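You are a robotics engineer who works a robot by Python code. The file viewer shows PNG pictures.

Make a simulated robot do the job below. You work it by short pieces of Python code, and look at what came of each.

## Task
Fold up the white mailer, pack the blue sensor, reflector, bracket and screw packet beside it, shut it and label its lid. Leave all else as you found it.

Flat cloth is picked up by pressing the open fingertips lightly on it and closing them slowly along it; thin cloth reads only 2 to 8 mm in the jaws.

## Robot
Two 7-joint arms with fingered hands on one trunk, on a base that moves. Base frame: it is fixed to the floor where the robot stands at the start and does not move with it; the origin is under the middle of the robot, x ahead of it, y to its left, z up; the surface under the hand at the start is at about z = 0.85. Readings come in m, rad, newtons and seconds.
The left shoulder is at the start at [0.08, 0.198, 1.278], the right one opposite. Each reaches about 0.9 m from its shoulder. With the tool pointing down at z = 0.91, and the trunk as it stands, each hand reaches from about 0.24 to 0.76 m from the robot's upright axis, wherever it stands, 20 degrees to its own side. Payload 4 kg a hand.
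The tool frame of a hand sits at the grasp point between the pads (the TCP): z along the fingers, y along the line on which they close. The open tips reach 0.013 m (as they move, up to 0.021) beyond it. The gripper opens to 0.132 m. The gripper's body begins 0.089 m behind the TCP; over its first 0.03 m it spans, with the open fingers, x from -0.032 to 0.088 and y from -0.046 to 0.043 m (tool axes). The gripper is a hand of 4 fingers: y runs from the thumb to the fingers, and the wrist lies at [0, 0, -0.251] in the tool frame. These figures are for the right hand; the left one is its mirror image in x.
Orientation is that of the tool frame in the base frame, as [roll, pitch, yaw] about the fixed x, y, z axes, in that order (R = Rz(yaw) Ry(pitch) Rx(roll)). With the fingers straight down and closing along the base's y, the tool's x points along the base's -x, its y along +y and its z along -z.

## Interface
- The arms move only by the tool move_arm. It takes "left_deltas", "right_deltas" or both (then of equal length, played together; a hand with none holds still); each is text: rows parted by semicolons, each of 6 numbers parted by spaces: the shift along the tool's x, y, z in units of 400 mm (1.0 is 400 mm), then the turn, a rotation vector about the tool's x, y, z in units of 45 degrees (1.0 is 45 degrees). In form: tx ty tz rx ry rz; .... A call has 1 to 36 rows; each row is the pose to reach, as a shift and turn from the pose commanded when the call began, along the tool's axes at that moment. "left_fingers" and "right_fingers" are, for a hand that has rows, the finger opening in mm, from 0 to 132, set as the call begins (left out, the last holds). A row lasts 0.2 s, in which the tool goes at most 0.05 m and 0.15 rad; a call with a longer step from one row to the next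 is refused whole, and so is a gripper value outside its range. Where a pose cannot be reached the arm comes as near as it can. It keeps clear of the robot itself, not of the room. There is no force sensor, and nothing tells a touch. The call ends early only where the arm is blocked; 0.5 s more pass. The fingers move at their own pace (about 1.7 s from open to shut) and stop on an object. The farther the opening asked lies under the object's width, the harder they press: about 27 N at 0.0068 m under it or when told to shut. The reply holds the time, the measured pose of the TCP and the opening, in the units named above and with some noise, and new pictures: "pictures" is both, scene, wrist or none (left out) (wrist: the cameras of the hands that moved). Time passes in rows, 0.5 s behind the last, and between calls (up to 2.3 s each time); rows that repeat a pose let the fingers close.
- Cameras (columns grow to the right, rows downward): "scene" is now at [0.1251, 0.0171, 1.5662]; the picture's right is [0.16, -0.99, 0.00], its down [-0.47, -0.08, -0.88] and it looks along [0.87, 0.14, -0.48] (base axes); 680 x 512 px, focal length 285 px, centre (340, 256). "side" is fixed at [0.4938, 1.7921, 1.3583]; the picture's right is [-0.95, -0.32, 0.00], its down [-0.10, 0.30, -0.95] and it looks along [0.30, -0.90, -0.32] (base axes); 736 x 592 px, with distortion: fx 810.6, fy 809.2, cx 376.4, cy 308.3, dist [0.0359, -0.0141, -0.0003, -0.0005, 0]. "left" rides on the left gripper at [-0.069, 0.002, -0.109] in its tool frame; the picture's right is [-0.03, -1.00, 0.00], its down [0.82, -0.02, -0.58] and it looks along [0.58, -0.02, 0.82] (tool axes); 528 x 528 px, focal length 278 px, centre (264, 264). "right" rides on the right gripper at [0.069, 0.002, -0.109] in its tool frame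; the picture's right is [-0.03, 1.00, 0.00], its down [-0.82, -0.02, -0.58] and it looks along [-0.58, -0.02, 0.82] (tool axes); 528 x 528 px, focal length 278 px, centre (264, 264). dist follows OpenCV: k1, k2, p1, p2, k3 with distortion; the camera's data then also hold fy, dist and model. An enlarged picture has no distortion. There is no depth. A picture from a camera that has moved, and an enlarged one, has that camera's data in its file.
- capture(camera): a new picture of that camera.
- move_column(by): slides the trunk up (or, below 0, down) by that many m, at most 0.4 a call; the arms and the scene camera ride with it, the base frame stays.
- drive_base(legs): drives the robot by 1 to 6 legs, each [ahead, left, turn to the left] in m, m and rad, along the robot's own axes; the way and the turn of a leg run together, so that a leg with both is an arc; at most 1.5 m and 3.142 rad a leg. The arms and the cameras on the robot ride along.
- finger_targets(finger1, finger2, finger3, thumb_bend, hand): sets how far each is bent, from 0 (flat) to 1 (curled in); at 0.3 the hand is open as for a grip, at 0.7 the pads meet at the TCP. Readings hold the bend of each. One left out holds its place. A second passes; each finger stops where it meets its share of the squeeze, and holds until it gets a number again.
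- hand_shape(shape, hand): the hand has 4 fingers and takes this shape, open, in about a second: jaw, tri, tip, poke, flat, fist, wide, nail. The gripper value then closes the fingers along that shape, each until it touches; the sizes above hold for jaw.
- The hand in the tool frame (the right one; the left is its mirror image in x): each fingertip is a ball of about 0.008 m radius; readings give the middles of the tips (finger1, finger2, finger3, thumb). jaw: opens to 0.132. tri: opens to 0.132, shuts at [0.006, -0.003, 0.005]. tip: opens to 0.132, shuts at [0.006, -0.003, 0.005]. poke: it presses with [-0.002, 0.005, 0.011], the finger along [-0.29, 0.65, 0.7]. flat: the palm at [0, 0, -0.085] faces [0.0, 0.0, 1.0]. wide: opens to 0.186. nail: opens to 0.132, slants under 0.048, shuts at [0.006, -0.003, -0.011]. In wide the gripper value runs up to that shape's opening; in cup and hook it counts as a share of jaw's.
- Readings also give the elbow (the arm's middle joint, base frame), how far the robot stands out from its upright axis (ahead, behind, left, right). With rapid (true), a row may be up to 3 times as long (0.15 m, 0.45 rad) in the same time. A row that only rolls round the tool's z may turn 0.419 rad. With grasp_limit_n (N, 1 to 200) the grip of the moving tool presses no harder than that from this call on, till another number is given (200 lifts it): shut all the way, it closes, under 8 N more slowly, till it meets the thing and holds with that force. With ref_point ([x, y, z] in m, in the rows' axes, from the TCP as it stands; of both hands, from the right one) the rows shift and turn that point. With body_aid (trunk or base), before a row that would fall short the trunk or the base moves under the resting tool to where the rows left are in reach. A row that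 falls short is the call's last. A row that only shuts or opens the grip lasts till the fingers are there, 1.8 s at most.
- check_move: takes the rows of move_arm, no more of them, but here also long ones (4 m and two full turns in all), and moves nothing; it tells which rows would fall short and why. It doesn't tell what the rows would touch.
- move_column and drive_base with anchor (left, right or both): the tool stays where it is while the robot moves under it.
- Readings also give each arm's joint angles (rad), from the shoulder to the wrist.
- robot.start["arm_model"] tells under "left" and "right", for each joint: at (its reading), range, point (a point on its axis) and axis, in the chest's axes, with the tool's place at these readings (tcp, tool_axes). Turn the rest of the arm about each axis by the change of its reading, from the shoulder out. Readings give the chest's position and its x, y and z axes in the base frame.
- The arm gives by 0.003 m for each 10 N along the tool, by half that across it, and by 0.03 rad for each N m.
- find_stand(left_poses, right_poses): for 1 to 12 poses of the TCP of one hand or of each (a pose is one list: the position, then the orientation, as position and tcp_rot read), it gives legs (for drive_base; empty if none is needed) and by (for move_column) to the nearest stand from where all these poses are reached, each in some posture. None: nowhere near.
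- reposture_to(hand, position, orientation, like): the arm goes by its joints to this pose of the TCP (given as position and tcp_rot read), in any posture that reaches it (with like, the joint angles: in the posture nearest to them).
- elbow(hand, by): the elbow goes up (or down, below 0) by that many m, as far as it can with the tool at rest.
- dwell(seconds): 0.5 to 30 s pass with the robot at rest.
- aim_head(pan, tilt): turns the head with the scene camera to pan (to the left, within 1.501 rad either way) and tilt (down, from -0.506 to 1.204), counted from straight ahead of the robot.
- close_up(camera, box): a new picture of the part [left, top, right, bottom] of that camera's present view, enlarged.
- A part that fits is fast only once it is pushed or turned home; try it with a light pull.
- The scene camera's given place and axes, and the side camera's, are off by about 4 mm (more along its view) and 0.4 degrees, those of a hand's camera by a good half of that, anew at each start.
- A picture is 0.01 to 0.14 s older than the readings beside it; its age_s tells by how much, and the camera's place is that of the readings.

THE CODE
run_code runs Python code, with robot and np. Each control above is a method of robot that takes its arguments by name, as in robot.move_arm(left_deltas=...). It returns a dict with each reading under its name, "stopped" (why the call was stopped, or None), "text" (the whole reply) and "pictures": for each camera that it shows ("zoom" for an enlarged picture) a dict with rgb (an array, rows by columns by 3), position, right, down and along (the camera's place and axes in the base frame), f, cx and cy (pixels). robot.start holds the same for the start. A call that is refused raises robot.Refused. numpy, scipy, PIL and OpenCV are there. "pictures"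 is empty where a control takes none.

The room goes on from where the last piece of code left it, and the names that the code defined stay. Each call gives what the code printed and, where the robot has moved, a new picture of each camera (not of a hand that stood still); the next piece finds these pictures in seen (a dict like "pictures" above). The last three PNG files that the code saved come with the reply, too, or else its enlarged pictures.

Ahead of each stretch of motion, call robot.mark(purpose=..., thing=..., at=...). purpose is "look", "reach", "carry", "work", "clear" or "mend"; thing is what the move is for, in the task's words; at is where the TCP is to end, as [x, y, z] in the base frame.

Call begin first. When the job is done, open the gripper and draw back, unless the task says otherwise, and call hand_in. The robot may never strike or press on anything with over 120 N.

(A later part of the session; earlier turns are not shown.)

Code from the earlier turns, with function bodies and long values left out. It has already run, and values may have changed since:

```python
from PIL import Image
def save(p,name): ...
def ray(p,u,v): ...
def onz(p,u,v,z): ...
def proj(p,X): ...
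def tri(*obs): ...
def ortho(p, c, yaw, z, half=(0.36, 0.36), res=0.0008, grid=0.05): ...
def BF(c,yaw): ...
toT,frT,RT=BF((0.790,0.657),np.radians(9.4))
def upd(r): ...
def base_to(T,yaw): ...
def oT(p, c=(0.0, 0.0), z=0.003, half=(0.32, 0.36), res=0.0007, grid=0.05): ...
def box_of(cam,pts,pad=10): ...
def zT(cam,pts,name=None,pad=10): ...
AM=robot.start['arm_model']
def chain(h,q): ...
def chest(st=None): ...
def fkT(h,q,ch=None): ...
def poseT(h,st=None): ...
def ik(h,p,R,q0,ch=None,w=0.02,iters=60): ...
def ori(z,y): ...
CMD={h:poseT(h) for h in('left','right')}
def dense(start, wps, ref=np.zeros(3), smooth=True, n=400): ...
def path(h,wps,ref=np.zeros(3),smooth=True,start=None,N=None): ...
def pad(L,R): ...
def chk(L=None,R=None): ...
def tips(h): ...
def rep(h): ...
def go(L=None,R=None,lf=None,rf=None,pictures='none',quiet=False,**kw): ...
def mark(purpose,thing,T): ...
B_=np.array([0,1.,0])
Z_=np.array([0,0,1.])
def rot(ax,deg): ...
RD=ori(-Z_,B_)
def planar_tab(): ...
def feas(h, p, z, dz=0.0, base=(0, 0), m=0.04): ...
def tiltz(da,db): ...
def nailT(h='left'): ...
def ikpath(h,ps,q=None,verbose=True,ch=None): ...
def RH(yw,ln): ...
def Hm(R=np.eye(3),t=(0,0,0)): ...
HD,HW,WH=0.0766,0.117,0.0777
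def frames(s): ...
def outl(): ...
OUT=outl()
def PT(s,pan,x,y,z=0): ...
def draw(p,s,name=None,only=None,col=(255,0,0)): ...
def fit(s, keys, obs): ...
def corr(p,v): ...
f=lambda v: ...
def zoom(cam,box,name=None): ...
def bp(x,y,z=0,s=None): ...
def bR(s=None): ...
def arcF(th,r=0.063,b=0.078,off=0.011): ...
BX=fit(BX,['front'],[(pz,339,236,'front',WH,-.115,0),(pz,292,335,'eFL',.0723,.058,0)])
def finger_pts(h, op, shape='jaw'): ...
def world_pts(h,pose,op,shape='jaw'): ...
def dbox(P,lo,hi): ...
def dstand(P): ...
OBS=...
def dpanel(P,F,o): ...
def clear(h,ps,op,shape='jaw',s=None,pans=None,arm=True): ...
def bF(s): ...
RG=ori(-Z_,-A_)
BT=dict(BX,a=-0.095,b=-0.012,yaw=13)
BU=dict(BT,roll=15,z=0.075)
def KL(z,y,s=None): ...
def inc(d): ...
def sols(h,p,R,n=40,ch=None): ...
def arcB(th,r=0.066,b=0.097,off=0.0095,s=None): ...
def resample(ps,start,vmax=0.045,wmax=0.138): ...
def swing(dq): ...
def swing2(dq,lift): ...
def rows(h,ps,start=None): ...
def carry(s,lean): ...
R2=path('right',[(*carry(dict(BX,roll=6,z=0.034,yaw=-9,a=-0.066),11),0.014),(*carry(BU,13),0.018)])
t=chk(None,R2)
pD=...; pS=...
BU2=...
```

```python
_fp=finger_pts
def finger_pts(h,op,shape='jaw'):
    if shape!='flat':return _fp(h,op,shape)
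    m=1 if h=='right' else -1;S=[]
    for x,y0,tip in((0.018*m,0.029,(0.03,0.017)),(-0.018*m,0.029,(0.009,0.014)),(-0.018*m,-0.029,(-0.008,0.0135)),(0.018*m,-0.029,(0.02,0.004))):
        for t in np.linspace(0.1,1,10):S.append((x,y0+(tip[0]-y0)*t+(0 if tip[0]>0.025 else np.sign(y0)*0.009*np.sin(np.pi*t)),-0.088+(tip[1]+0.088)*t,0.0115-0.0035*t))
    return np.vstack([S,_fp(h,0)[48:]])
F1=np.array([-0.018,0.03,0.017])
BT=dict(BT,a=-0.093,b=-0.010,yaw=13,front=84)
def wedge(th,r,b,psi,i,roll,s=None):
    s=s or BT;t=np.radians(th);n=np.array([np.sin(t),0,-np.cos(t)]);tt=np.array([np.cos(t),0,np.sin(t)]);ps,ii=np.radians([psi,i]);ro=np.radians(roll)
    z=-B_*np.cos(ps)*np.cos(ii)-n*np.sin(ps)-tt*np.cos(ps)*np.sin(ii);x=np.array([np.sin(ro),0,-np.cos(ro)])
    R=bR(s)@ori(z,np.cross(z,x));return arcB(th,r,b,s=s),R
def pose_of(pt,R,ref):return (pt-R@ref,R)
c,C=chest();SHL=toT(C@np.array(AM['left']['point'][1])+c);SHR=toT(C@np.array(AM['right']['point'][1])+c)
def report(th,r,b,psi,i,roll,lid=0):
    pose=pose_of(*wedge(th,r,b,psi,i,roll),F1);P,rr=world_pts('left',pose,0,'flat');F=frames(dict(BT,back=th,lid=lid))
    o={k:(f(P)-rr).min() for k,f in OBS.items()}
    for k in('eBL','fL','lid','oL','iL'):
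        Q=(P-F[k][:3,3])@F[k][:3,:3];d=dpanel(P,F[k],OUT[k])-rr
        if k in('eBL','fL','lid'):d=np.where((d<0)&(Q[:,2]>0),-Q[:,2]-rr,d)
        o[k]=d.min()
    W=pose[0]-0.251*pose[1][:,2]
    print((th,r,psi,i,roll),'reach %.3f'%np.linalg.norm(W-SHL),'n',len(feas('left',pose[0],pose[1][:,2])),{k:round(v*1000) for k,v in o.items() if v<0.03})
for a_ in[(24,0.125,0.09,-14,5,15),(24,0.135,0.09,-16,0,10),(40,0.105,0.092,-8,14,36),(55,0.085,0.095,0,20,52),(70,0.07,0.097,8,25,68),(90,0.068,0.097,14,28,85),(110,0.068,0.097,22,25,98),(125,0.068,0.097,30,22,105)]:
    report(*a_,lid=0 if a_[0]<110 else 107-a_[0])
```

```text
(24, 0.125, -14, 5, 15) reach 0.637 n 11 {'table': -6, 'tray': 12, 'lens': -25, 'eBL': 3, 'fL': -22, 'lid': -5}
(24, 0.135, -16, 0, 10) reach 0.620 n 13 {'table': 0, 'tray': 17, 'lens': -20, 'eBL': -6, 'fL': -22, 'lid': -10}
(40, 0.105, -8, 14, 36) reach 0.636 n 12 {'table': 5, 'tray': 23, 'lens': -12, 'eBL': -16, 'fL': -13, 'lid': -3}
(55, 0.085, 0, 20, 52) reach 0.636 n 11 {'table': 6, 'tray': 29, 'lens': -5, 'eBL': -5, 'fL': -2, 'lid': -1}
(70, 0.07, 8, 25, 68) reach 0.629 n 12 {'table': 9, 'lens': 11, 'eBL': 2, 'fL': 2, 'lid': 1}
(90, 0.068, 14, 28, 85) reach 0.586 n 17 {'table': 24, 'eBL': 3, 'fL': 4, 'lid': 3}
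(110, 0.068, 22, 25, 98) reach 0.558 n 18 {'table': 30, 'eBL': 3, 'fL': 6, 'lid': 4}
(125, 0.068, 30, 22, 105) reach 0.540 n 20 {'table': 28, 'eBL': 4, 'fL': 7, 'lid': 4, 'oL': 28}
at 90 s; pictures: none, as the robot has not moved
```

```python
for a_,b_ in(((42,270),(322,455)),((14,341),(463,480))):
    X,e=tri((pS,*a_),(pD,*b_));print(toT(X),e)
def dcyl(P,c,r,h):return np.hypot(np.maximum(np.linalg.norm(P[:,:2]-c,axis=1)-r,0),np.maximum(P[:,2]-h,0))
OBS['lens']=lambda P:np.minimum.reduce([dcyl(P,(0.0,0.36),0.026,0.053),dcyl(P,(-0.09,0.375),0.033,0.048),dbox(P,(-0.125,0.45,0),(0.1,0.64,0.06)),dcyl(P,(0.065,0.41),0.035,0.016)])
KB=[(26,0.125,0.088,-24,8,18),(40,0.108,0.092,-14,18,34),(55,0.088,0.095,-4,27,51),(70,0.072,0.097,6,31,68),(90,0.068,0.097,14,28,85),(110,0.068,0.097,22,25,98),(126,0.068,0.097,30,22,105)]
for a_ in KB:report(*a_,lid=0 if a_[0]<110 else 107-a_[0])
pI,RI=wedge(*KB[0]);print(pI,RI)
def pre(db,z,incl):
    zt=RI[:,2];ax=np.cross(zt,Z_);cur=np.degrees(np.arcsin(-zt[2]));return (np.r_[(pI+bR(BT)@[0,db,0])[:2],z],rot(ax,-(incl-cur))@RI)
L=path('left',[(*pre(0.15,0.095,46),0.03),(*pre(0.11,0.058,40),0.02),(*pre(0.055,0.052,30),0.018),(pI,RI,0.015)],ref=F1)
print([np.degrees(np.arcsin(-R_[2,2])).round() for p_,R_ in L])
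Q=clear('left',L,0,'flat',s=BU2);t=chk(L)
```

```text
[-0.0008  0.3605  0.0418] [0.0004, 0.0004]
[-0.087   0.3735  0.0408] [0.0014, 0.0014]
(26, 0.125, -24, 8, 18) reach 0.593 n 16 {'table': -1, 'lens': 26, 'eBL': -4, 'fL': -17, 'lid': -11}
(40, 0.108, -14, 18, 34) reach 0.610 n 13 {'table': 10, 'lens': 25, 'eBL': 6, 'fL': -22, 'lid': -5}
(55, 0.088, -4, 27, 51) reach 0.613 n 13 {'table': 14, 'eBL': -4, 'fL': -8, 'lid': -1}
(70, 0.072, 6, 31, 68) reach 0.610 n 13 {'table': 15, 'eBL': 1, 'fL': 1, 'lid': 1}
(90, 0.068, 14, 28, 85) reach 0.586 n 17 {'table': 24, 'eBL': 3, 'fL': 4, 'lid': 3}
(110, 0.068, 22, 25, 98) reach 0.558 n 18 {'table': 30, 'eBL': 3, 'fL': 6, 'lid': 4}
(126, 0.068, 30, 22, 105) reach 0.537 n 20 {'table': 28, 'eBL': 4, 'fL': 7, 'lid': 4, 'oL': 27}
[0.0754 0.1192 0.0483] [[ 0.2086  0.9412  0.2659]
 [ 0.4784  0.1389 -0.8671]
 [-0.853   0.3081 -0.4213]]
[np.float64(47.0), np.float64(46.0), np.float64(44.0), np.float64(42.0), np.float64(40.0), np.float64(37.0), np.float64(34.0), np.float64(31.0), np.float64(29.0), np.float64(28.0), np.float64(26.0), np.float64(25.0)]
left ik err 0.0002 {'table': '-1@11', 'tray': '24@3', 'lens': '9@6', 'back': '18@11', 'lid': '6@11', 'eBL': '8@11', 'fL': '-3@11', 'iL': '12@11'}
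12 rows: every row is in reach
left fingertips at the last pose, as now bent (base frame): [[0.844, 0.785, 0.9], [0.829, 0.8, 0.864], [0.813, 0.796, 0.859], [0.83, 0.793, 0.902]]
at 90 s; pictures: scene, side
```

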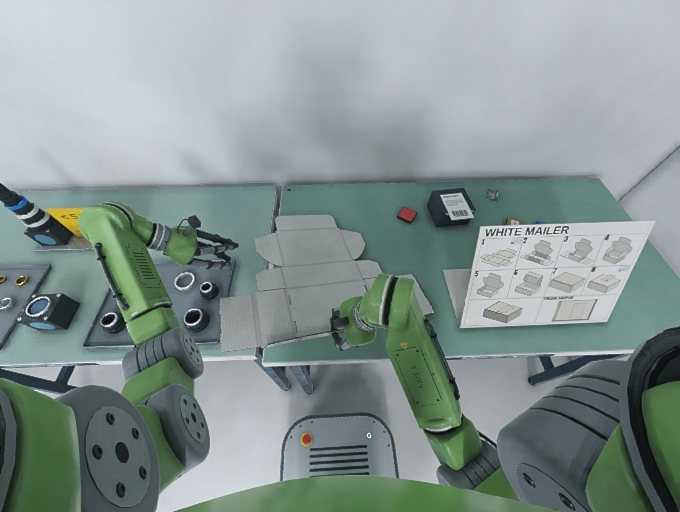

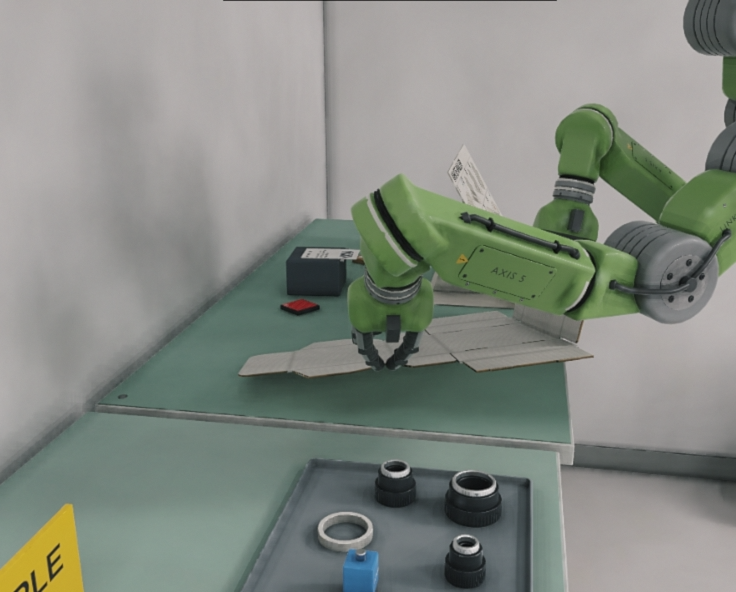

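```python
OBS['lens']=lambda P:np.minimum.reduce([dcyl(P,(0.0,0.36),0.026,0.044),dcyl(P,(-0.087,0.374),0.033,0.043),dbox(P,(-0.125,0.45,0),(0.1,0.64,0.06)),dcyl(P,(0.065,0.41),0.035,0.016)])
pI=pI+[0,0,0.004]
L=path('left',[(*pre(0.15,0.095,46),0.03),(*pre(0.11,0.059,40),0.02),(*pre(0.055,0.054,30),0.018),(pI,RI,0.015)],ref=F1)
R3=path('right',[(*carry(dict(BT,roll=7,z=0.036),11),0.016),(*carry(dict(BT,z=0.002),8),0.012)])
t=chk(L,R3)
if 'every row' in t:
    mark('reach','white mailer',L[-1][0])
    r=go(L,[CMD['right']]*(len(L)-2)+R3)
    pD=zoom('side',[220,270,620,490]);draw(pD,BT,'a.png',only=['base','oL','iL','front'])
    pS=zT('scene',[[-0.25,0.3,0.1],[-0.25,-0.3,0],[0.32,0.2,0.1],[0.32,-0.2,0]]);draw(pS,BT,'b.png',only=['base','oL','iL','front'])
```

```text
12 rows: every row is in reach
left fingertips at the last pose, as now bent (base frame): [[0.844, 0.785, 0.904], [0.829, 0.8, 0.868], [0.813, 0.796, 0.863], [0.83, 0.793, 0.906]]
right fingertips at the last pose, as now bent (base frame): [[0.617, 0.599, 0.898], [0.603, 0.632, 0.899], [0.614, 0.636, 0.899], [0.628, 0.603, 0.9]]
TEXT ["left joints allow a turn about the tool's z of: [2.967, -2.967]", "right joints allow a turn about the tool's z of: [3.491, -2.793]"]
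left at [0.046  0.1363 0.0354] err mm [-0.3872 -2.0504  0.5769] rot err [-0.0002  0.0029  0.0022] open 0.0 
 q [0.374, 0.325, -0.003, 1.101, 1.749, -1.918, 0.106] elbow [-0.301   0.2458  0.2244] 
 tips tool [[-0.0177, 0.0298, 0.016], [0.0177, 0.0094, 0.0144], [0.0181, -0.009, 0.015], [-0.0183, 0.0229, 0.0015]] 
 tips T [[74.7, 118.2, 52.9], [62.3, 133.6, 17.1], [45.2, 130.7, 10.9], [64.2, 129.5, 57.4]]
right at [-0.1788 -0.0102  0.0528] err mm [-1.5446 -1.3197  1.0739] rot err [ 0.0012 -0.0007 -0.0022] open 0.0 
 q [-0.702, -0.428, 0.55, 1.855, 2.204, 2.344, -0.417] elbow [-0.4407 -0.2104  0.219 ] 
 tips tool [[0.0187, 0.0072, 0.0052], [-0.0174, 0.0065, 0.004], [-0.0178, -0.0054, 0.0052], [0.0193, -0.0047, 0.0042]] 
 tips T [[-180.8, -29.9, 46.6], [-188.4, 5.4, 47.9], [-176.8, 8.5, 48.4], [-169.4, -27.9, 49.3]]
at 94 s; pictures: scene, right, left, side, a.png, b.png
```

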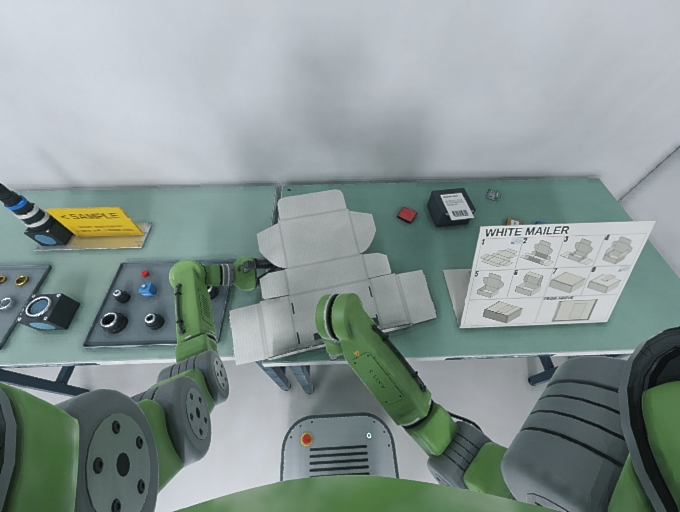

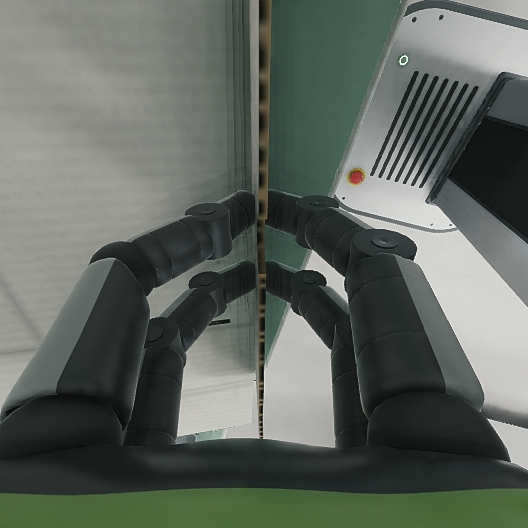

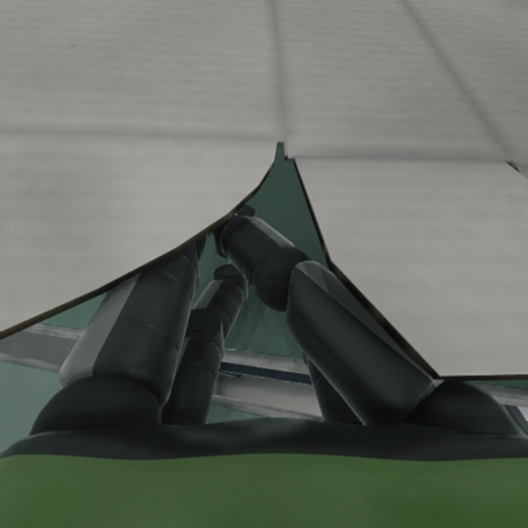

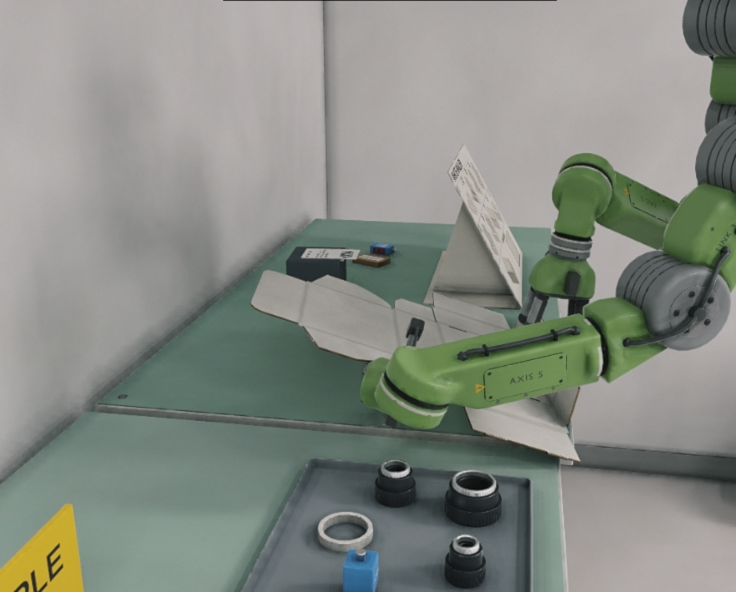

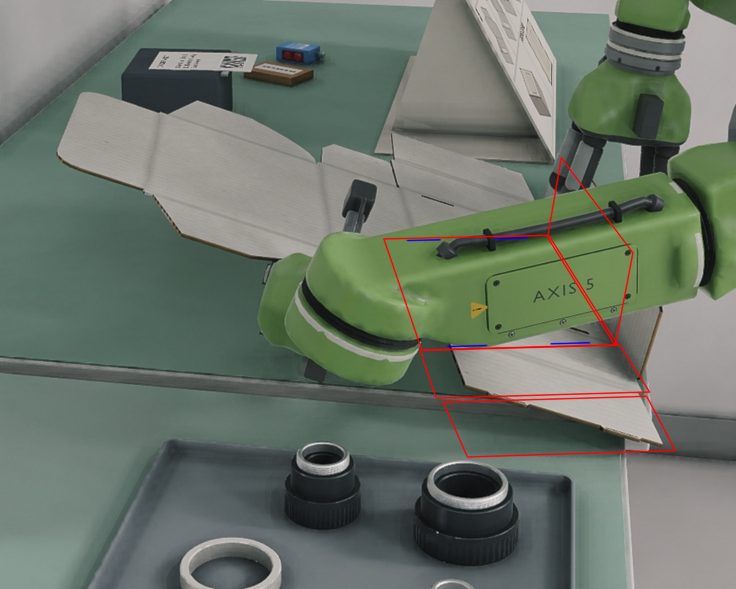

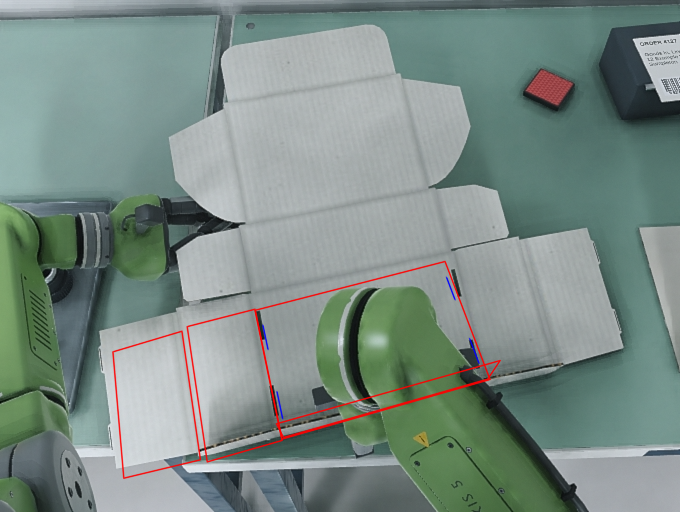

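```python
BP=fit(dict(BT,pitch=-20,z=0.028,a=-0.098),['a','b','z','yaw','roll','pitch'],[(pD,468,387,'iL',.078,-.0705),(pD,661,443,'iL',.078,.0705),(pD,183,234,'fL',.07,-.118),(pD,437,199,'base',.0405,-.1118),(pD,393,133,'iR',.078,.0705),
 (pS,261,324,'base',.0405,.1118),(pS,275,400,'base',-.0405,.1118),(pS,101,331,'iL',.078,-.0705),(pS,117,467,'iL',.078,.0705),(pS,170,139,'fL',.07,-.118),(pS,461,87,'fR',.07,.118),(pS,457,282,'base',.0405,-.1118),(pS,622,348,'iR',.078,-.0705),(pS,586,229,'iR',.078,.0705)])
draw(pS,BP,'b.png')
e1,e2=PT(BP,'base',-HD,0.115),PT(BP,'base',-HD,-0.115);print(e1,e2)
yw=np.degrees(np.arctan2(-(e1-e2)[0],(e1-e2)[1]));cen=(e1+e2)/2+rot(Z_,yw)@[HD,0,0]
BT.update(a=cen[0],b=cen[1],yaw=yw);print(BT['a'],BT['b'],yw)
NR=np.array([0.018,0,0.005])
RHo=bR(BT)@rot(B_,-11)@RD
p0=CMD['right'][0]
R4=path('right',[(p0-0.045*CMD['right'][1][:,2]+[-0.012,0,0.008],CMD['right'][1],0.018),(bp(-0.045,-0.01,0.105,BT),rot(Z_,35)@RHo,0.03),(bp(-0.018,-0.025,0.07,BT),RHo,0.02),(bp(-0.014,-0.025,0.046,BT),RHo,0.012)])
Q=clear('right',R4,np.interp(range(len(R4)),[0,8],[0.015,0.125]),s=dict(BP,front=84),pans=['base','front','eFR','eFL']);t=chk(None,R4);print(R4[-1][0]+R4[-1][1]@NR)
```

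```text
{'a': -0.0986, 'b': -0.0099, 'z': 0.028, 'yaw': 10.5462, 'roll': 0.5033, 'pitch': -19.2991} res mm [1.9 2.5 1.5 1.6 2.3 1.  0.3 2.1 0.8 1.2 0.5 0.6 2.1 2.7]
[-0.1907  0.0902  0.0037] [-0.1486 -0.1359  0.0017]
-0.09436661665959355 -0.00884690666793485 10.546154740826944
right ik err 0.0001 {'table': '30@16', 'base': '3@16', 'front': '-8@0'}
17 rows: every row is in reach
right fingertips at the last pose, as now bent (base frame): [[0.674, 0.604, 0.889], [0.707, 0.615, 0.897], [0.711, 0.603, 0.896], [0.677, 0.592, 0.89]]
[-0.12   -0.039   0.0377]
at 94 s; pictures: scene, side, b.png
```

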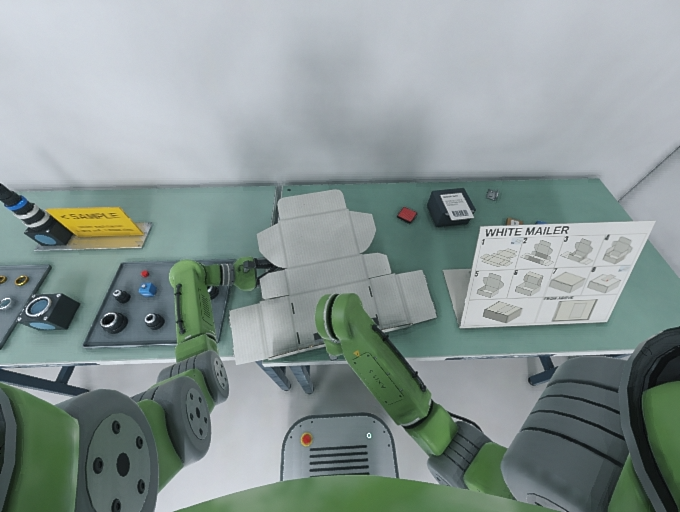

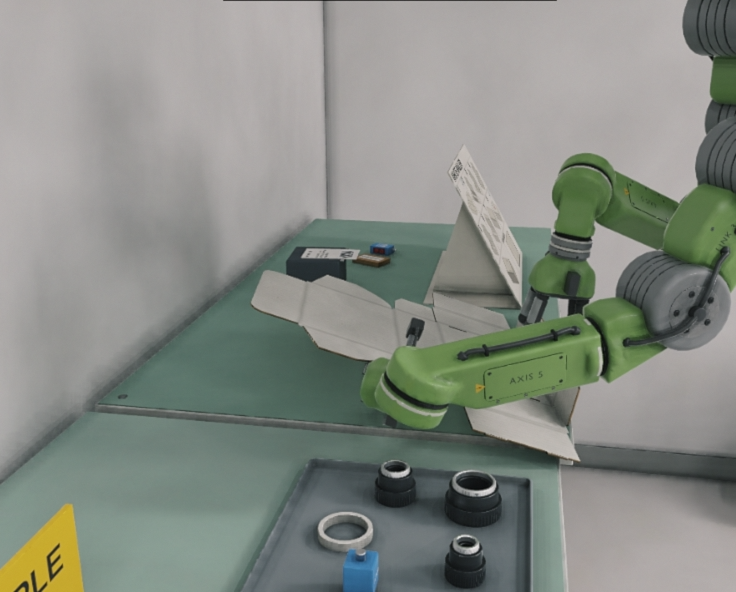

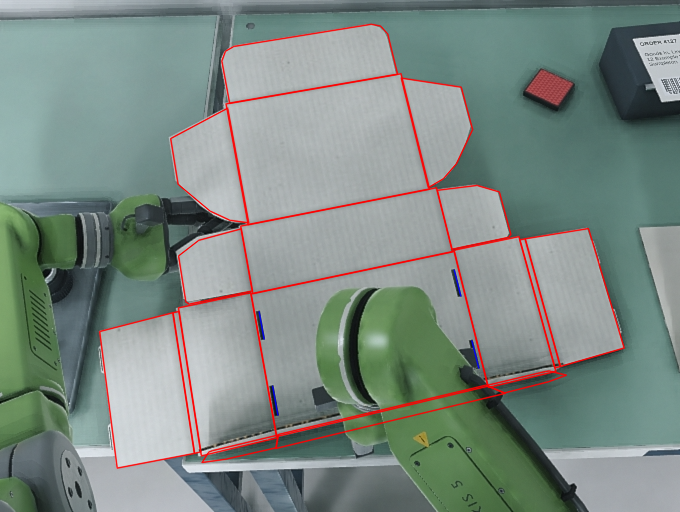

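```python
R4=[CMD['right']]*2+R4
mark('reach','white mailer',R4[-1][0])
r=go(None,R4,rf=132)
pD=zoom('side',[220,270,620,490]);draw(pD,BP,'a.png',only=['base','oL','iL','lid'])
pS=zT('scene',[[-0.25,0.3,0.1],[-0.25,-0.3,0],[0.32,0.2,0.1],[0.32,-0.2,0]]);draw(pS,BP,'b.png',only=['base','oL','iL','lid','iR'])
```

```text
TEXT ["right joints allow a turn about the tool's z of: [1.92, -4.189]"]
right at [-0.1038 -0.0366  0.0486] err mm [-0.2237 -0.6554  2.6   ] rot err [0.0051 0.0132 0.0069] open 0.1315 
 q [-0.499, -0.133, 0.208, 1.929, 2.248, 2.304, 1.016] elbow [-0.4068 -0.1868  0.1988] 
 tips tool [[0.0191, 0.0776, 0.0039], [-0.0177, 0.0735, 0.0051], [-0.018, -0.073, 0.0054], [0.0184, -0.0745, 0.0049]] 
 tips T [[-136.3, 36.2, 41.9], [-99.7, 39.0, 47.3], [-71.6, -104.8, 46.0], [-106.6, -113.0, 39.9]]
at 101 s; pictures: scene, right, side, a.png, b.png
```

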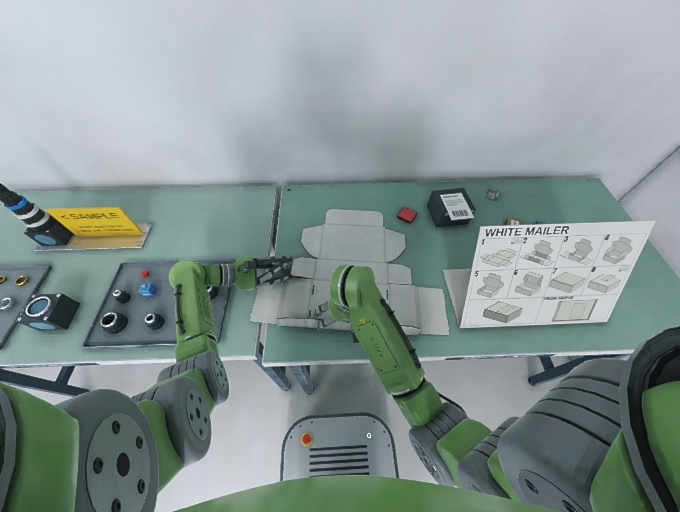

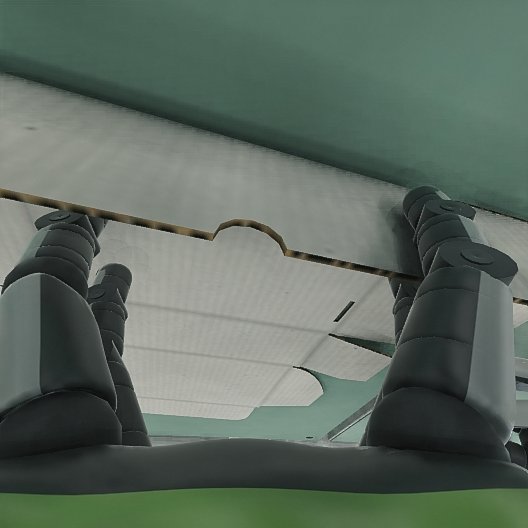

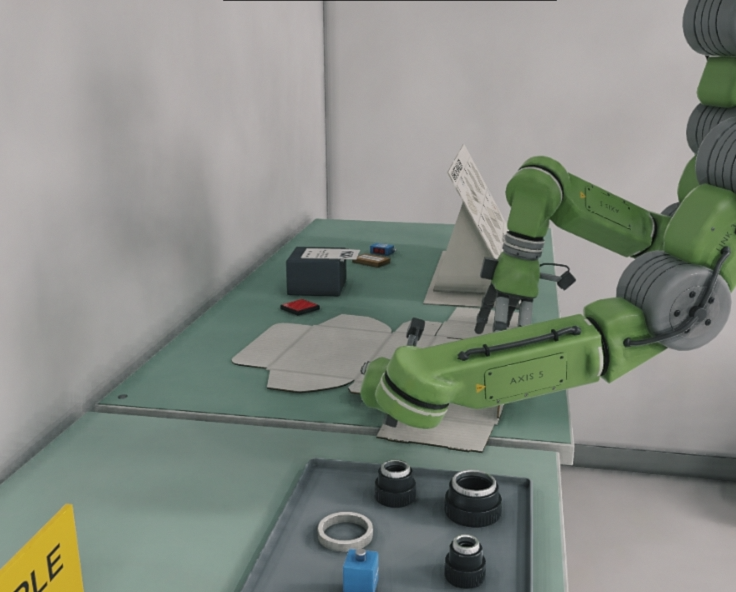

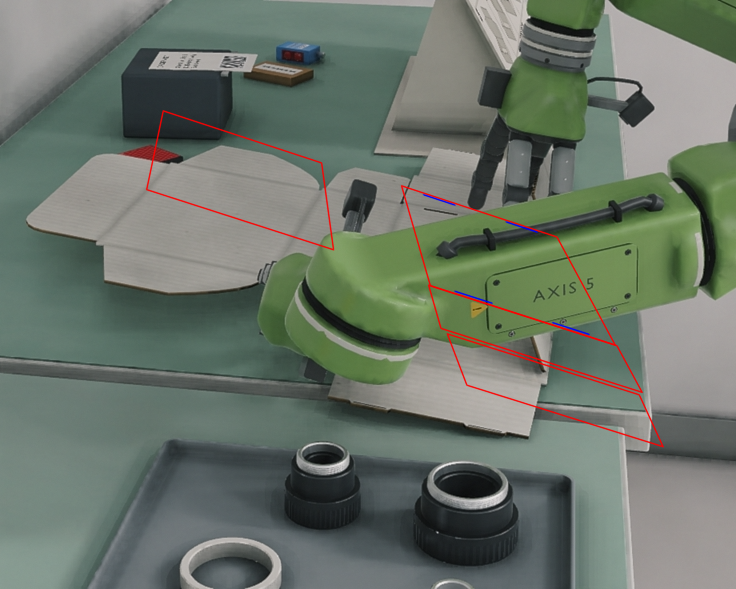

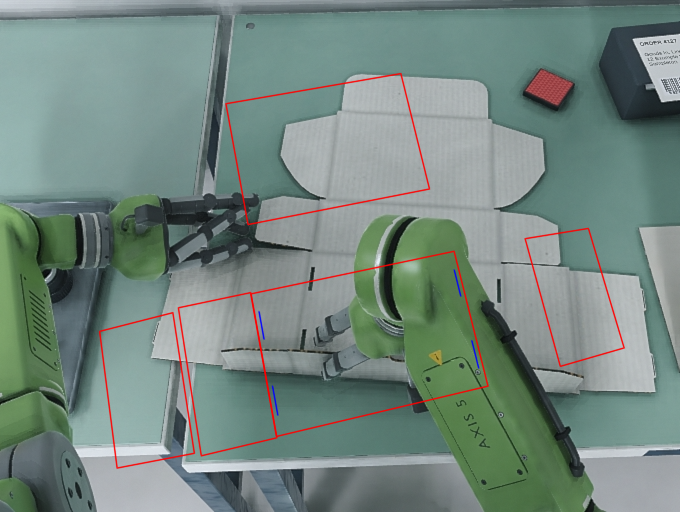

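```python
pl=robot.capture(camera='left')['pictures']['left'];pr=robot.capture(camera='right')['pictures']['right']
BN=fit(dict(BT,a=-0.03,b=-0.06,yaw=-3,front=115,roll=3,z=0.01),['a','b','z','yaw','roll','pitch','front'],[(pD,329,396,'iL',.078,-.0705),(pD,528,436,'iL',.078,.0705),(pD,105,281,'fL',.07,-.118),(pD,441,211,'base',.0405,-.1118),(pD,431,148,'iR',.078,.0705),
 (pS,312,279,'base',.0405,.1118),(pS,151,357,'iL',.078,.0705),(pS,286,125,'fL',.07,-.118),(pS,544,139,'fR',.07,.118),(pS,499,291,'base',.0405,-.1118),(pS,654,392,'iR',.078,-.0705),(pS,639,275,'iR',.078,.0705),(pS,222,350,'eFL',.0723,.058,0)])
draw(pS,BN,'a.png');draw(pl,BN,'b.png');draw(pr,BN,'c.png');rep('left')
```

```text
{'a': -0.0706, 'b': -0.0522, 'z': 0.0071, 'yaw': -5.5044, 'roll': 0.1447, 'pitch': -3.2355, 'front': 105.6174} res mm [13.8 16.1  7.5  0.6 10.7  6.9 17.1  9.6  9.6  2.6  7.6  3.7  4. ]
left at [0.0461 0.1363 0.0354] err mm [-0.2885 -2.0667  0.5769] rot err [0.0016 0.0021 0.0012] open 0.0 
 q [0.374, 0.325, -0.003, 1.101, 1.747, -1.916, 0.106] elbow [-0.2954  0.2466  0.224 ] 
 tips tool [[-0.0186, 0.035, 0.0162], [0.0177, 0.0094, 0.0144], [0.0184, -0.0094, 0.0139], [-0.0183, 0.0239, 0.0022]] 
 tips T [[79.5, 118.2, 55.1], [62.4, 133.6, 17.1], [44.7, 131.8, 10.9], [65.4, 128.9, 57.4]]
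at 101 s; pictures: a.png, b.png, c.png
```

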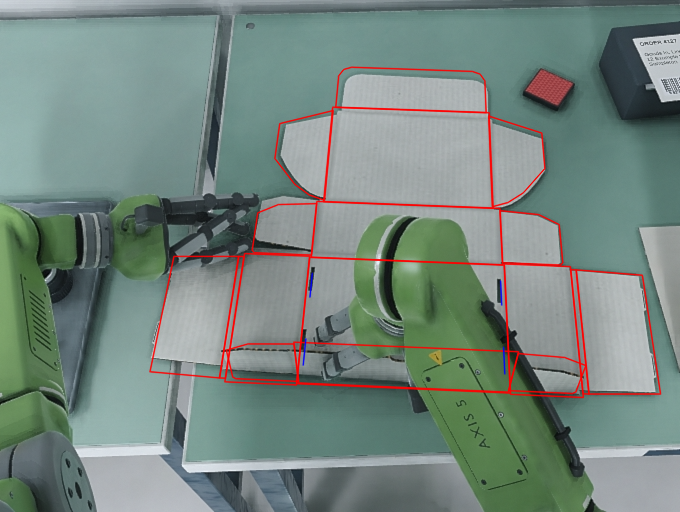

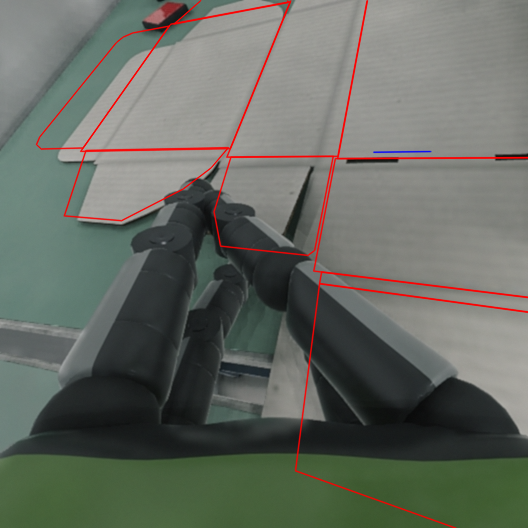

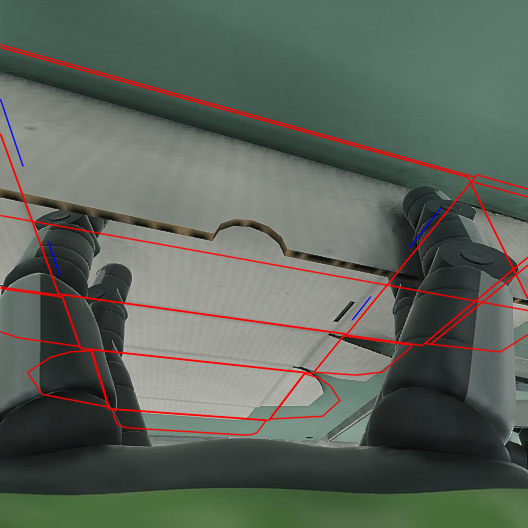

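```python
BN=fit(dict(BN,back=15,eBL=20,pitch=0),['a','b','z','yaw','roll','pitch','front','back','lid','eBL','oL'],[(pD,329,396,'iL',.078,-.0705),(pD,528,436,'iL',.078,.0705),(pD,105,281,'fL',.07,-.118),(pD,441,211,'base',.0405,-.1118),(pD,431,148,'iR',.078,.0705),
 (pS,312,279,'base',.0405,.1118),(pS,151,357,'iL',.078,.0705),(pS,286,125,'fL',.07,-.118),(pS,544,139,'fR',.07,.118),(pS,499,291,'base',.0405,-.1118),(pS,654,392,'iR',.078,-.0705),(pS,639,275,'iR',.078,.0705),(pS,222,350,'eFL',.0723,.058,0),(pS,255,239,'eBL',.0715,-.004),(pS,278,196,'eBL',.048,-.071),(pl,372,160,'base',.0405,.1118),(pl,79,220,'fL',.07,-.118),(pr,344,312,'base',.0405,.1118)])
draw(pS,BN,'a.png');zT('scene',[[0.12,0.2,0.1],[-0.03,0.03,0.0]],'b.png');zoom('left',[130,120,370,360],'c.png')
```

```text
{'a': -0.0668, 'b': -0.0532, 'z': 0.0045, 'yaw': -5.738, 'roll': -0.0251, 'pitch': -3.7422, 'front': 102.5905, 'back': -15.1258, 'lid': 22.6973, 'eBL': 19.7518, 'oL': 0.0745} res mm [17.9 19.8 11.7  2.9  9.2  4.1 13.4  6.8  5.9  2.5  6.5  4.5  5.1  3.2  9.4 15.3  8.1 11.3]
at 101 s; pictures: a.png, b.png, c.png
```

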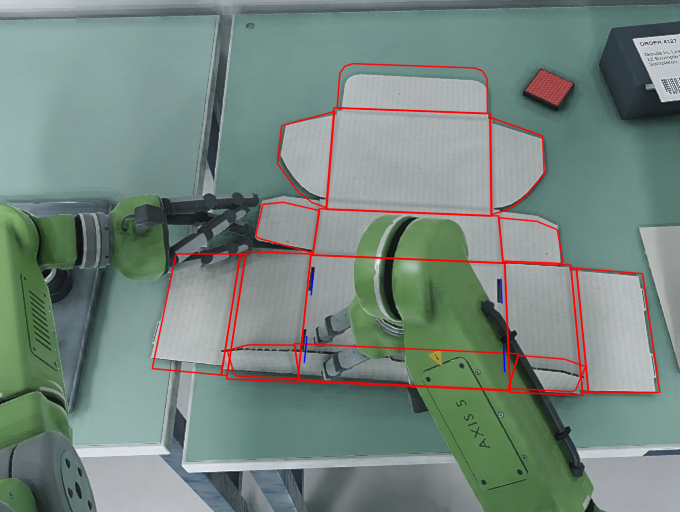

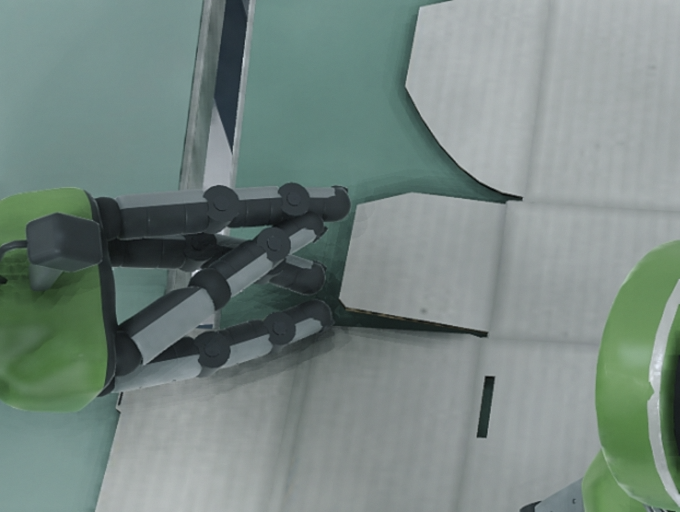

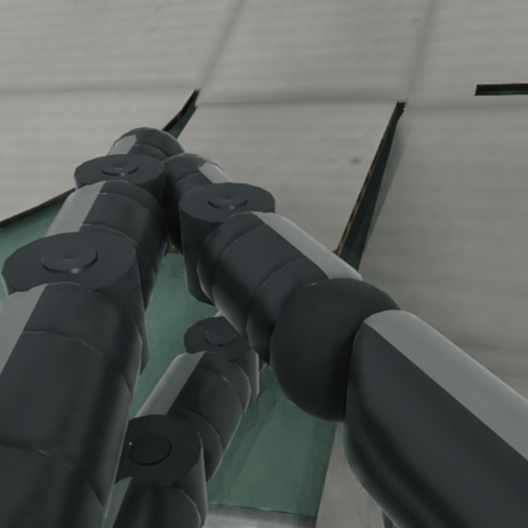

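```python
pD=zoom('side',[220,270,560,480],'a.png');pS=zT('scene',[[-0.2,0.25,0.0],[-0.2,-0.36,0],[0.34,0.2,0.05],[0.34,-0.3,0]]);Image.fromarray(oT(pS,(0.06,-0.05),half=(0.28,0.34))).save('b.png');save(pS,'c.png')
```

```text
at 101 s; pictures: a.png, b.png, c.png
```

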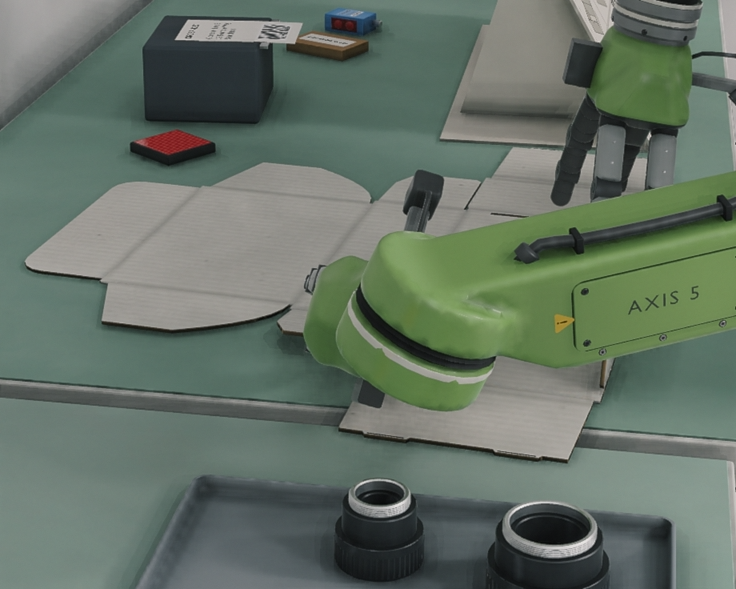

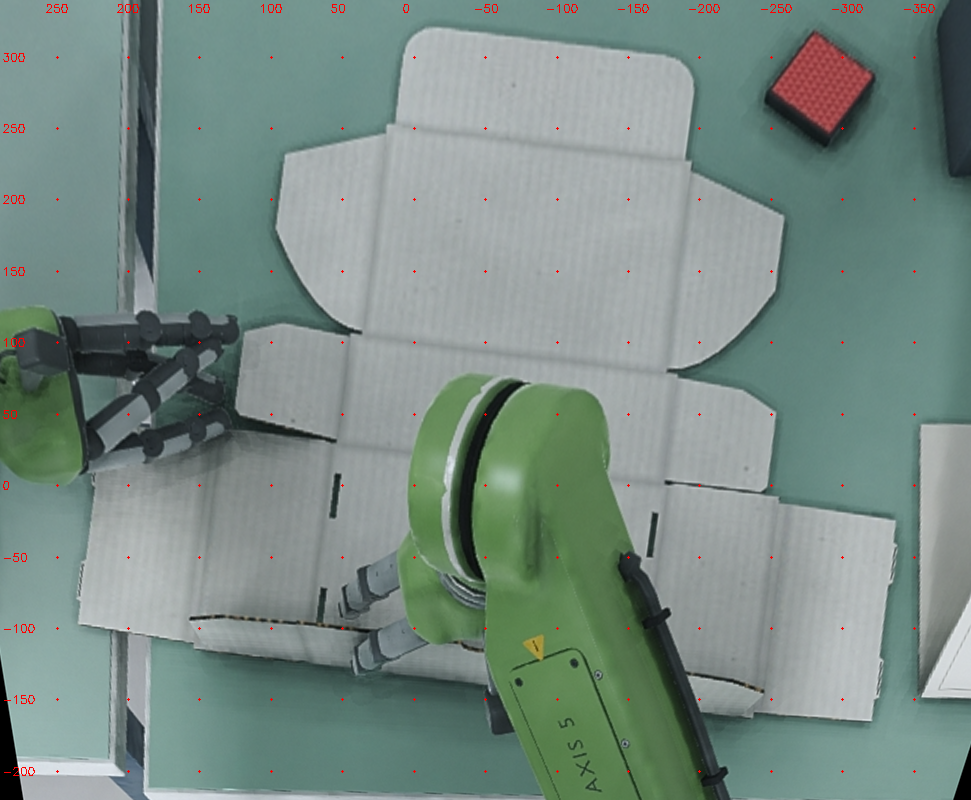

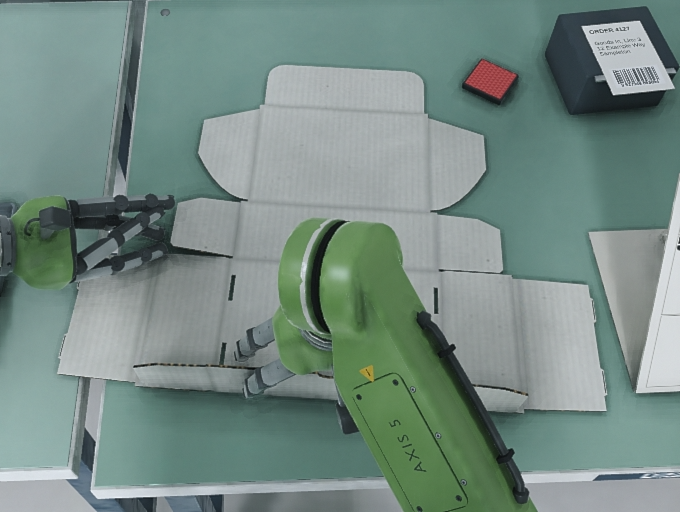

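```python
pr=robot.capture(camera='right')['pictures']['right'];pl=robot.capture(camera='left')['pictures']['left']
BX=fit(dict(BT,a=-0.061,b=-0.051,yaw=-7,front=103,eBL=22),['a','b','yaw','front','eBL'],[(pD,339,428,'iL',.078,-.0705),(pD,568,460,'iL',.078,.0705),(pD,103,321,'fL',.07,-.118),(pD,514,147,'iR',.078,.0705),
 (pS,232,288,'base',.0405,.1118),(pS,58,374,'iL',.078,.0705),(pS,203,119,'fL',.07,-.118),(pS,484,135,'fR',.07,.118),(pS,436,300,'base',.0405,-.1118),(pS,605,410,'iR',.078,-.0705),(pS,589,285,'iR',.078,.0705),(pS,134,366,'eFL',.0723,.058,0),(pS,172,245,'eBL',.069,-.003),(pS,200,198,'eBL',.048,-.071),(pD,278,322,'eBL',.0723,-.058)])
draw(pS,BX,'a.png');draw(pr,BX,'b.png');draw(pl,BX,'c.png')
for k in('front','eFL','eFR'):
    P,rr=world_pts('right',poseT('right'),0.132);print(k,(dpanel(P,frames(BX)[k],OUT[k])-rr).min())
```

```text
{'a': -0.0605, 'b': -0.0512, 'yaw': -7.011, 'front': 87.9055, 'eBL': 15.6395} res mm [0.8 0.3 1.2 1.9 1.4 2.4 1.9 1.6 0.4 2.1 0.4 0.1 1.8 1.5 5.8]
front -0.0040127126973398715
eFL 0.028553761178842403
eFR 0.04871441246166424
at 101 s; pictures: a.png, b.png, c.png
```

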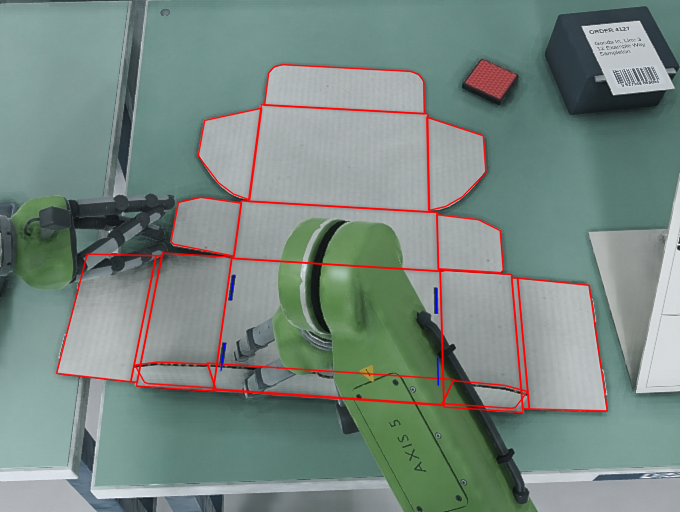

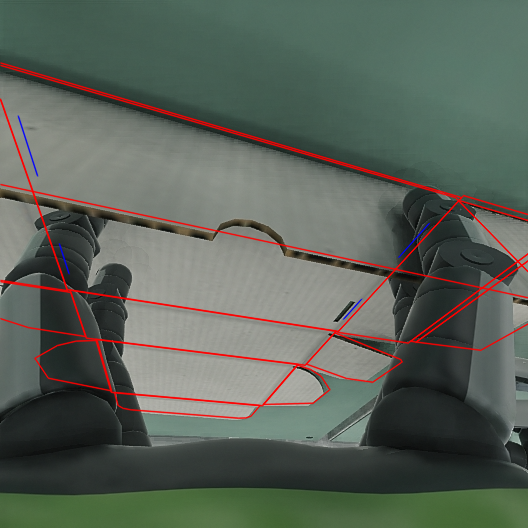

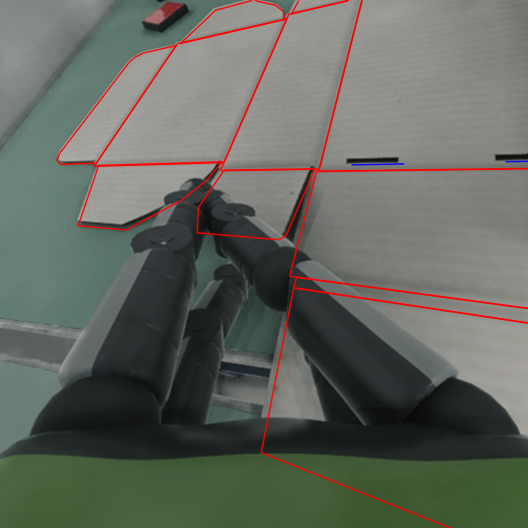

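```python
BX.update(front=89,eBL=17)
LT=np.array([0.018,0,0.014])
def fork(th,r,b,psi,i,roll,h=-0.0095,s=None):
    s=s or BX;pt,R=wedge(th,r,b,psi,i,roll,s);return arcB(th,r,b,off=-h,s=s),R
def report2(k,eps,lid=0,dz=-0.09):
    th=k[0];pose=pose_of(*fork(*k),LT);P,rr=world_pts('left',pose,0,'flat');F=frames(dict(BX,back=th,lid=lid,eBL=eps))
    o={n:(f(P)-rr).min() for n,f in OBS.items()};up=np.zeros(len(P),bool);up[:10]=True;up[30:40]=True;lo=np.zeros(len(P),bool);lo[10:30]=True
    for n in('eBL','back','fL','lid','oL','iL','base'):
        d=dpanel(P,F[n],OUT[n])-rr
        if n in('eBL','fL','lid','back'):o[n+'U']=d[up].min();o[n+'L']=d[lo].min();o[n+'body']=d[40:].min()
        else:o[n]=d.min()
    W=pose[0]-0.251*pose[1][:,2]
    print(k,eps,'reach %.3f'%np.linalg.norm(W-SHL-[0,0,dz]),'n',len(feas('left',pose[0],pose[1][:,2],dz)),{n:round(v*1000) for n,v in o.items() if v<0.015})
KF=[((0,0.046,0.150,-24,0,0,0.0075),30),((12,0.046,0.146,-24,2,8,0.010),38),((28,0.048,0.128,-22,5,24,-0.001),36),((45,0.05,0.104,-12,10,42,-0.0095),15),((70,0.05,0.101,4,13,68,-0.0095),8),((90,0.05,0.101,17,13,88,-0.0095),0),((105,0.052,0.101,22,12,98,-0.0095),-2),((122,0.053,0.101,26,11,108,-0.0095),-3)]
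for k,e in KF:report2(k,e,lid=0 if k[0]<110 else 107-k[0])
```

```text
(0, 0.046, 0.15, -24, 0, 0, 0.0075) 30 reach 0.634 n 11 {'table': 1, 'eBLU': 11, 'eBLL': 1}
(12, 0.046, 0.146, -24, 2, 8, 0.01) 38 reach 0.611 n 13 {'table': 12, 'eBLU': 5, 'eBLL': 1}
(28, 0.048, 0.128, -22, 5, 24, -0.001) 36 reach 0.596 n 16 {'table': 13, 'eBLU': 3, 'eBLL': -1, 'backL': 4}
(45, 0.05, 0.104, -12, 10, 42, -0.0095) 15 reach 0.617 n 13 {'eBLU': 14, 'eBLL': -3, 'backU': 14, 'backL': -3, 'fLL': 1, 'lidU': 14, 'lidL': 6}
(70, 0.05, 0.101, 4, 13, 68, -0.0095) 8 reach 0.644 n 12 {'eBLU': 0, 'eBLL': 0, 'backL': 0, 'fLU': 12, 'fLL': 4, 'lidL': 6}
(90, 0.05, 0.101, 17, 13, 88, -0.0095) 0 reach 0.656 n 0 {'eBLU': -8, 'eBLL': 2, 'backU': 12, 'backL': 0, 'fLU': 3, 'fLL': 9, 'lidU': 12, 'lidL': 8}
(105, 0.052, 0.101, 22, 12, 98, -0.0095) -2 reach 0.639 n 11 {'eBLU': -10, 'eBLL': 2, 'backU': 8, 'backL': -1, 'fLU': -5, 'fLL': 10, 'lidU': 8, 'lidL': 9}
(122, 0.053, 0.101, 26, 11, 108, -0.0095) -3 reach 0.608 n 8 {'eBLU': -10, 'eBLL': 2, 'backU': 6, 'backL': -1, 'fLU': -8, 'fLL': 11, 'lidU': 6, 'lidL': 10}
at 101 s; pictures: none, as the robot has not moved
```

```python
KF=[(0,0.047,0.150,-24,0,0,0.0085),(12,0.047,0.146,-24,2,8,0.010),(28,0.048,0.128,-22,5,24,-0.001),(45,0.05,0.104,-12,10,42,-0.0095),(70,0.05,0.101,2,13,68,-0.0095),(90,0.05,0.101,11,13,88,-0.0095),(105,0.052,0.101,17,12,98,-0.0095),(122,0.053,0.101,20,11,108,-0.0095)]
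pt,Rk=fork(0,0.047,0.202,-24,0,0,0.012)
L=path('left',[(pt,Rk,0.01)],ref=LT)
RHo=bR()@rot(B_,-11)@RD
p0=CMD['right'][0]
R=path('right',[(p0-0.05*CMD['right'][1][:,2],CMD['right'][1],0.015),(bp(-0.022,-0.025,0.097),RHo,0.02),(bp(-0.016,-0.025,0.045),RHo,0.02)])
clear('right',R,0.132,s=BX,pans=['front','eFL','eFR','base']);clear('left',L,0,'flat',s=BX)
c,C=chest();ch2=(c+[0,0,-0.11],C)
SWP=path('left',[(*fork(*k),0.01) for k in KF],ref=LT,start=L[-1])
ikpath('left',SWP,ch=ch2);ikpath('right',[R[-1],(bp(-0.015,-0.025,0.008),RHo)],ch=ch2)
t=chk(L,R)
if 'every row' in t:
    mark('mend','white mailer',R[-1][0])
    r=go(L,R)
    pS=zT('scene',[[-0.2,0.25,0.0],[-0.2,-0.36,0],[0.34,0.2,0.05],[0.34,-0.3,0]]);draw(pS,BX,'a.png')
    pl=robot.capture(camera='left')['pictures']['left'];draw(pl,BX,'b.png')
```

```text
right ik err 0.0001 {'table': '29@8', 'front': '-1@0', 'eFL': '26@0', 'base': '26@8'}
left ik err 0.0422 {'table': '4@0', 'eBL': '9@0', 'oL': '8@0', 'gL': '8@0', 'iL': '7@0'}
max err 0.0001 
 min [ 0.17  0.42 -0.06  0.57  1.95 -2.84 -0.71] 
 max [ 0.29  0.88  0.31  1.03  2.5  -2.26  0.62] 
 end [ 0.18  0.42  0.31  0.86  2.47 -2.84 -0.71]
max err 0.0001 
 min [-0.41 -0.29  0.52  1.69  1.75  2.68  0.77] 
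 max [-0.41 -0.17  0.82  1.83  1.9   2.84  0.91] 
 end [-0.41 -0.17  0.52  1.83  1.9   2.68  0.91]
9 rows: left hand would fall short: row 3, 4, 5, 6, 7, 8, 9 (row 3: the arm is stretched; short by 0.007 m and 0.052 rad; the last pose is in reach with the trunk moved by -0.2 m; with body_aid the robot looks for a place from which the rows are in reach)
left fingertips at the last pose, as now bent (base frame): [[0.887, 0.786, 0.897], [0.862, 0.803, 0.865], [0.844, 0.802, 0.865], [0.877, 0.799, 0.903]]
right fingertips at the last pose, as now bent (base frame): [[0.702, 0.641, 0.887], [0.737, 0.644, 0.895], [0.744, 0.496, 0.895], [0.708, 0.494, 0.887]]
at 101 s; pictures: scene, side
```

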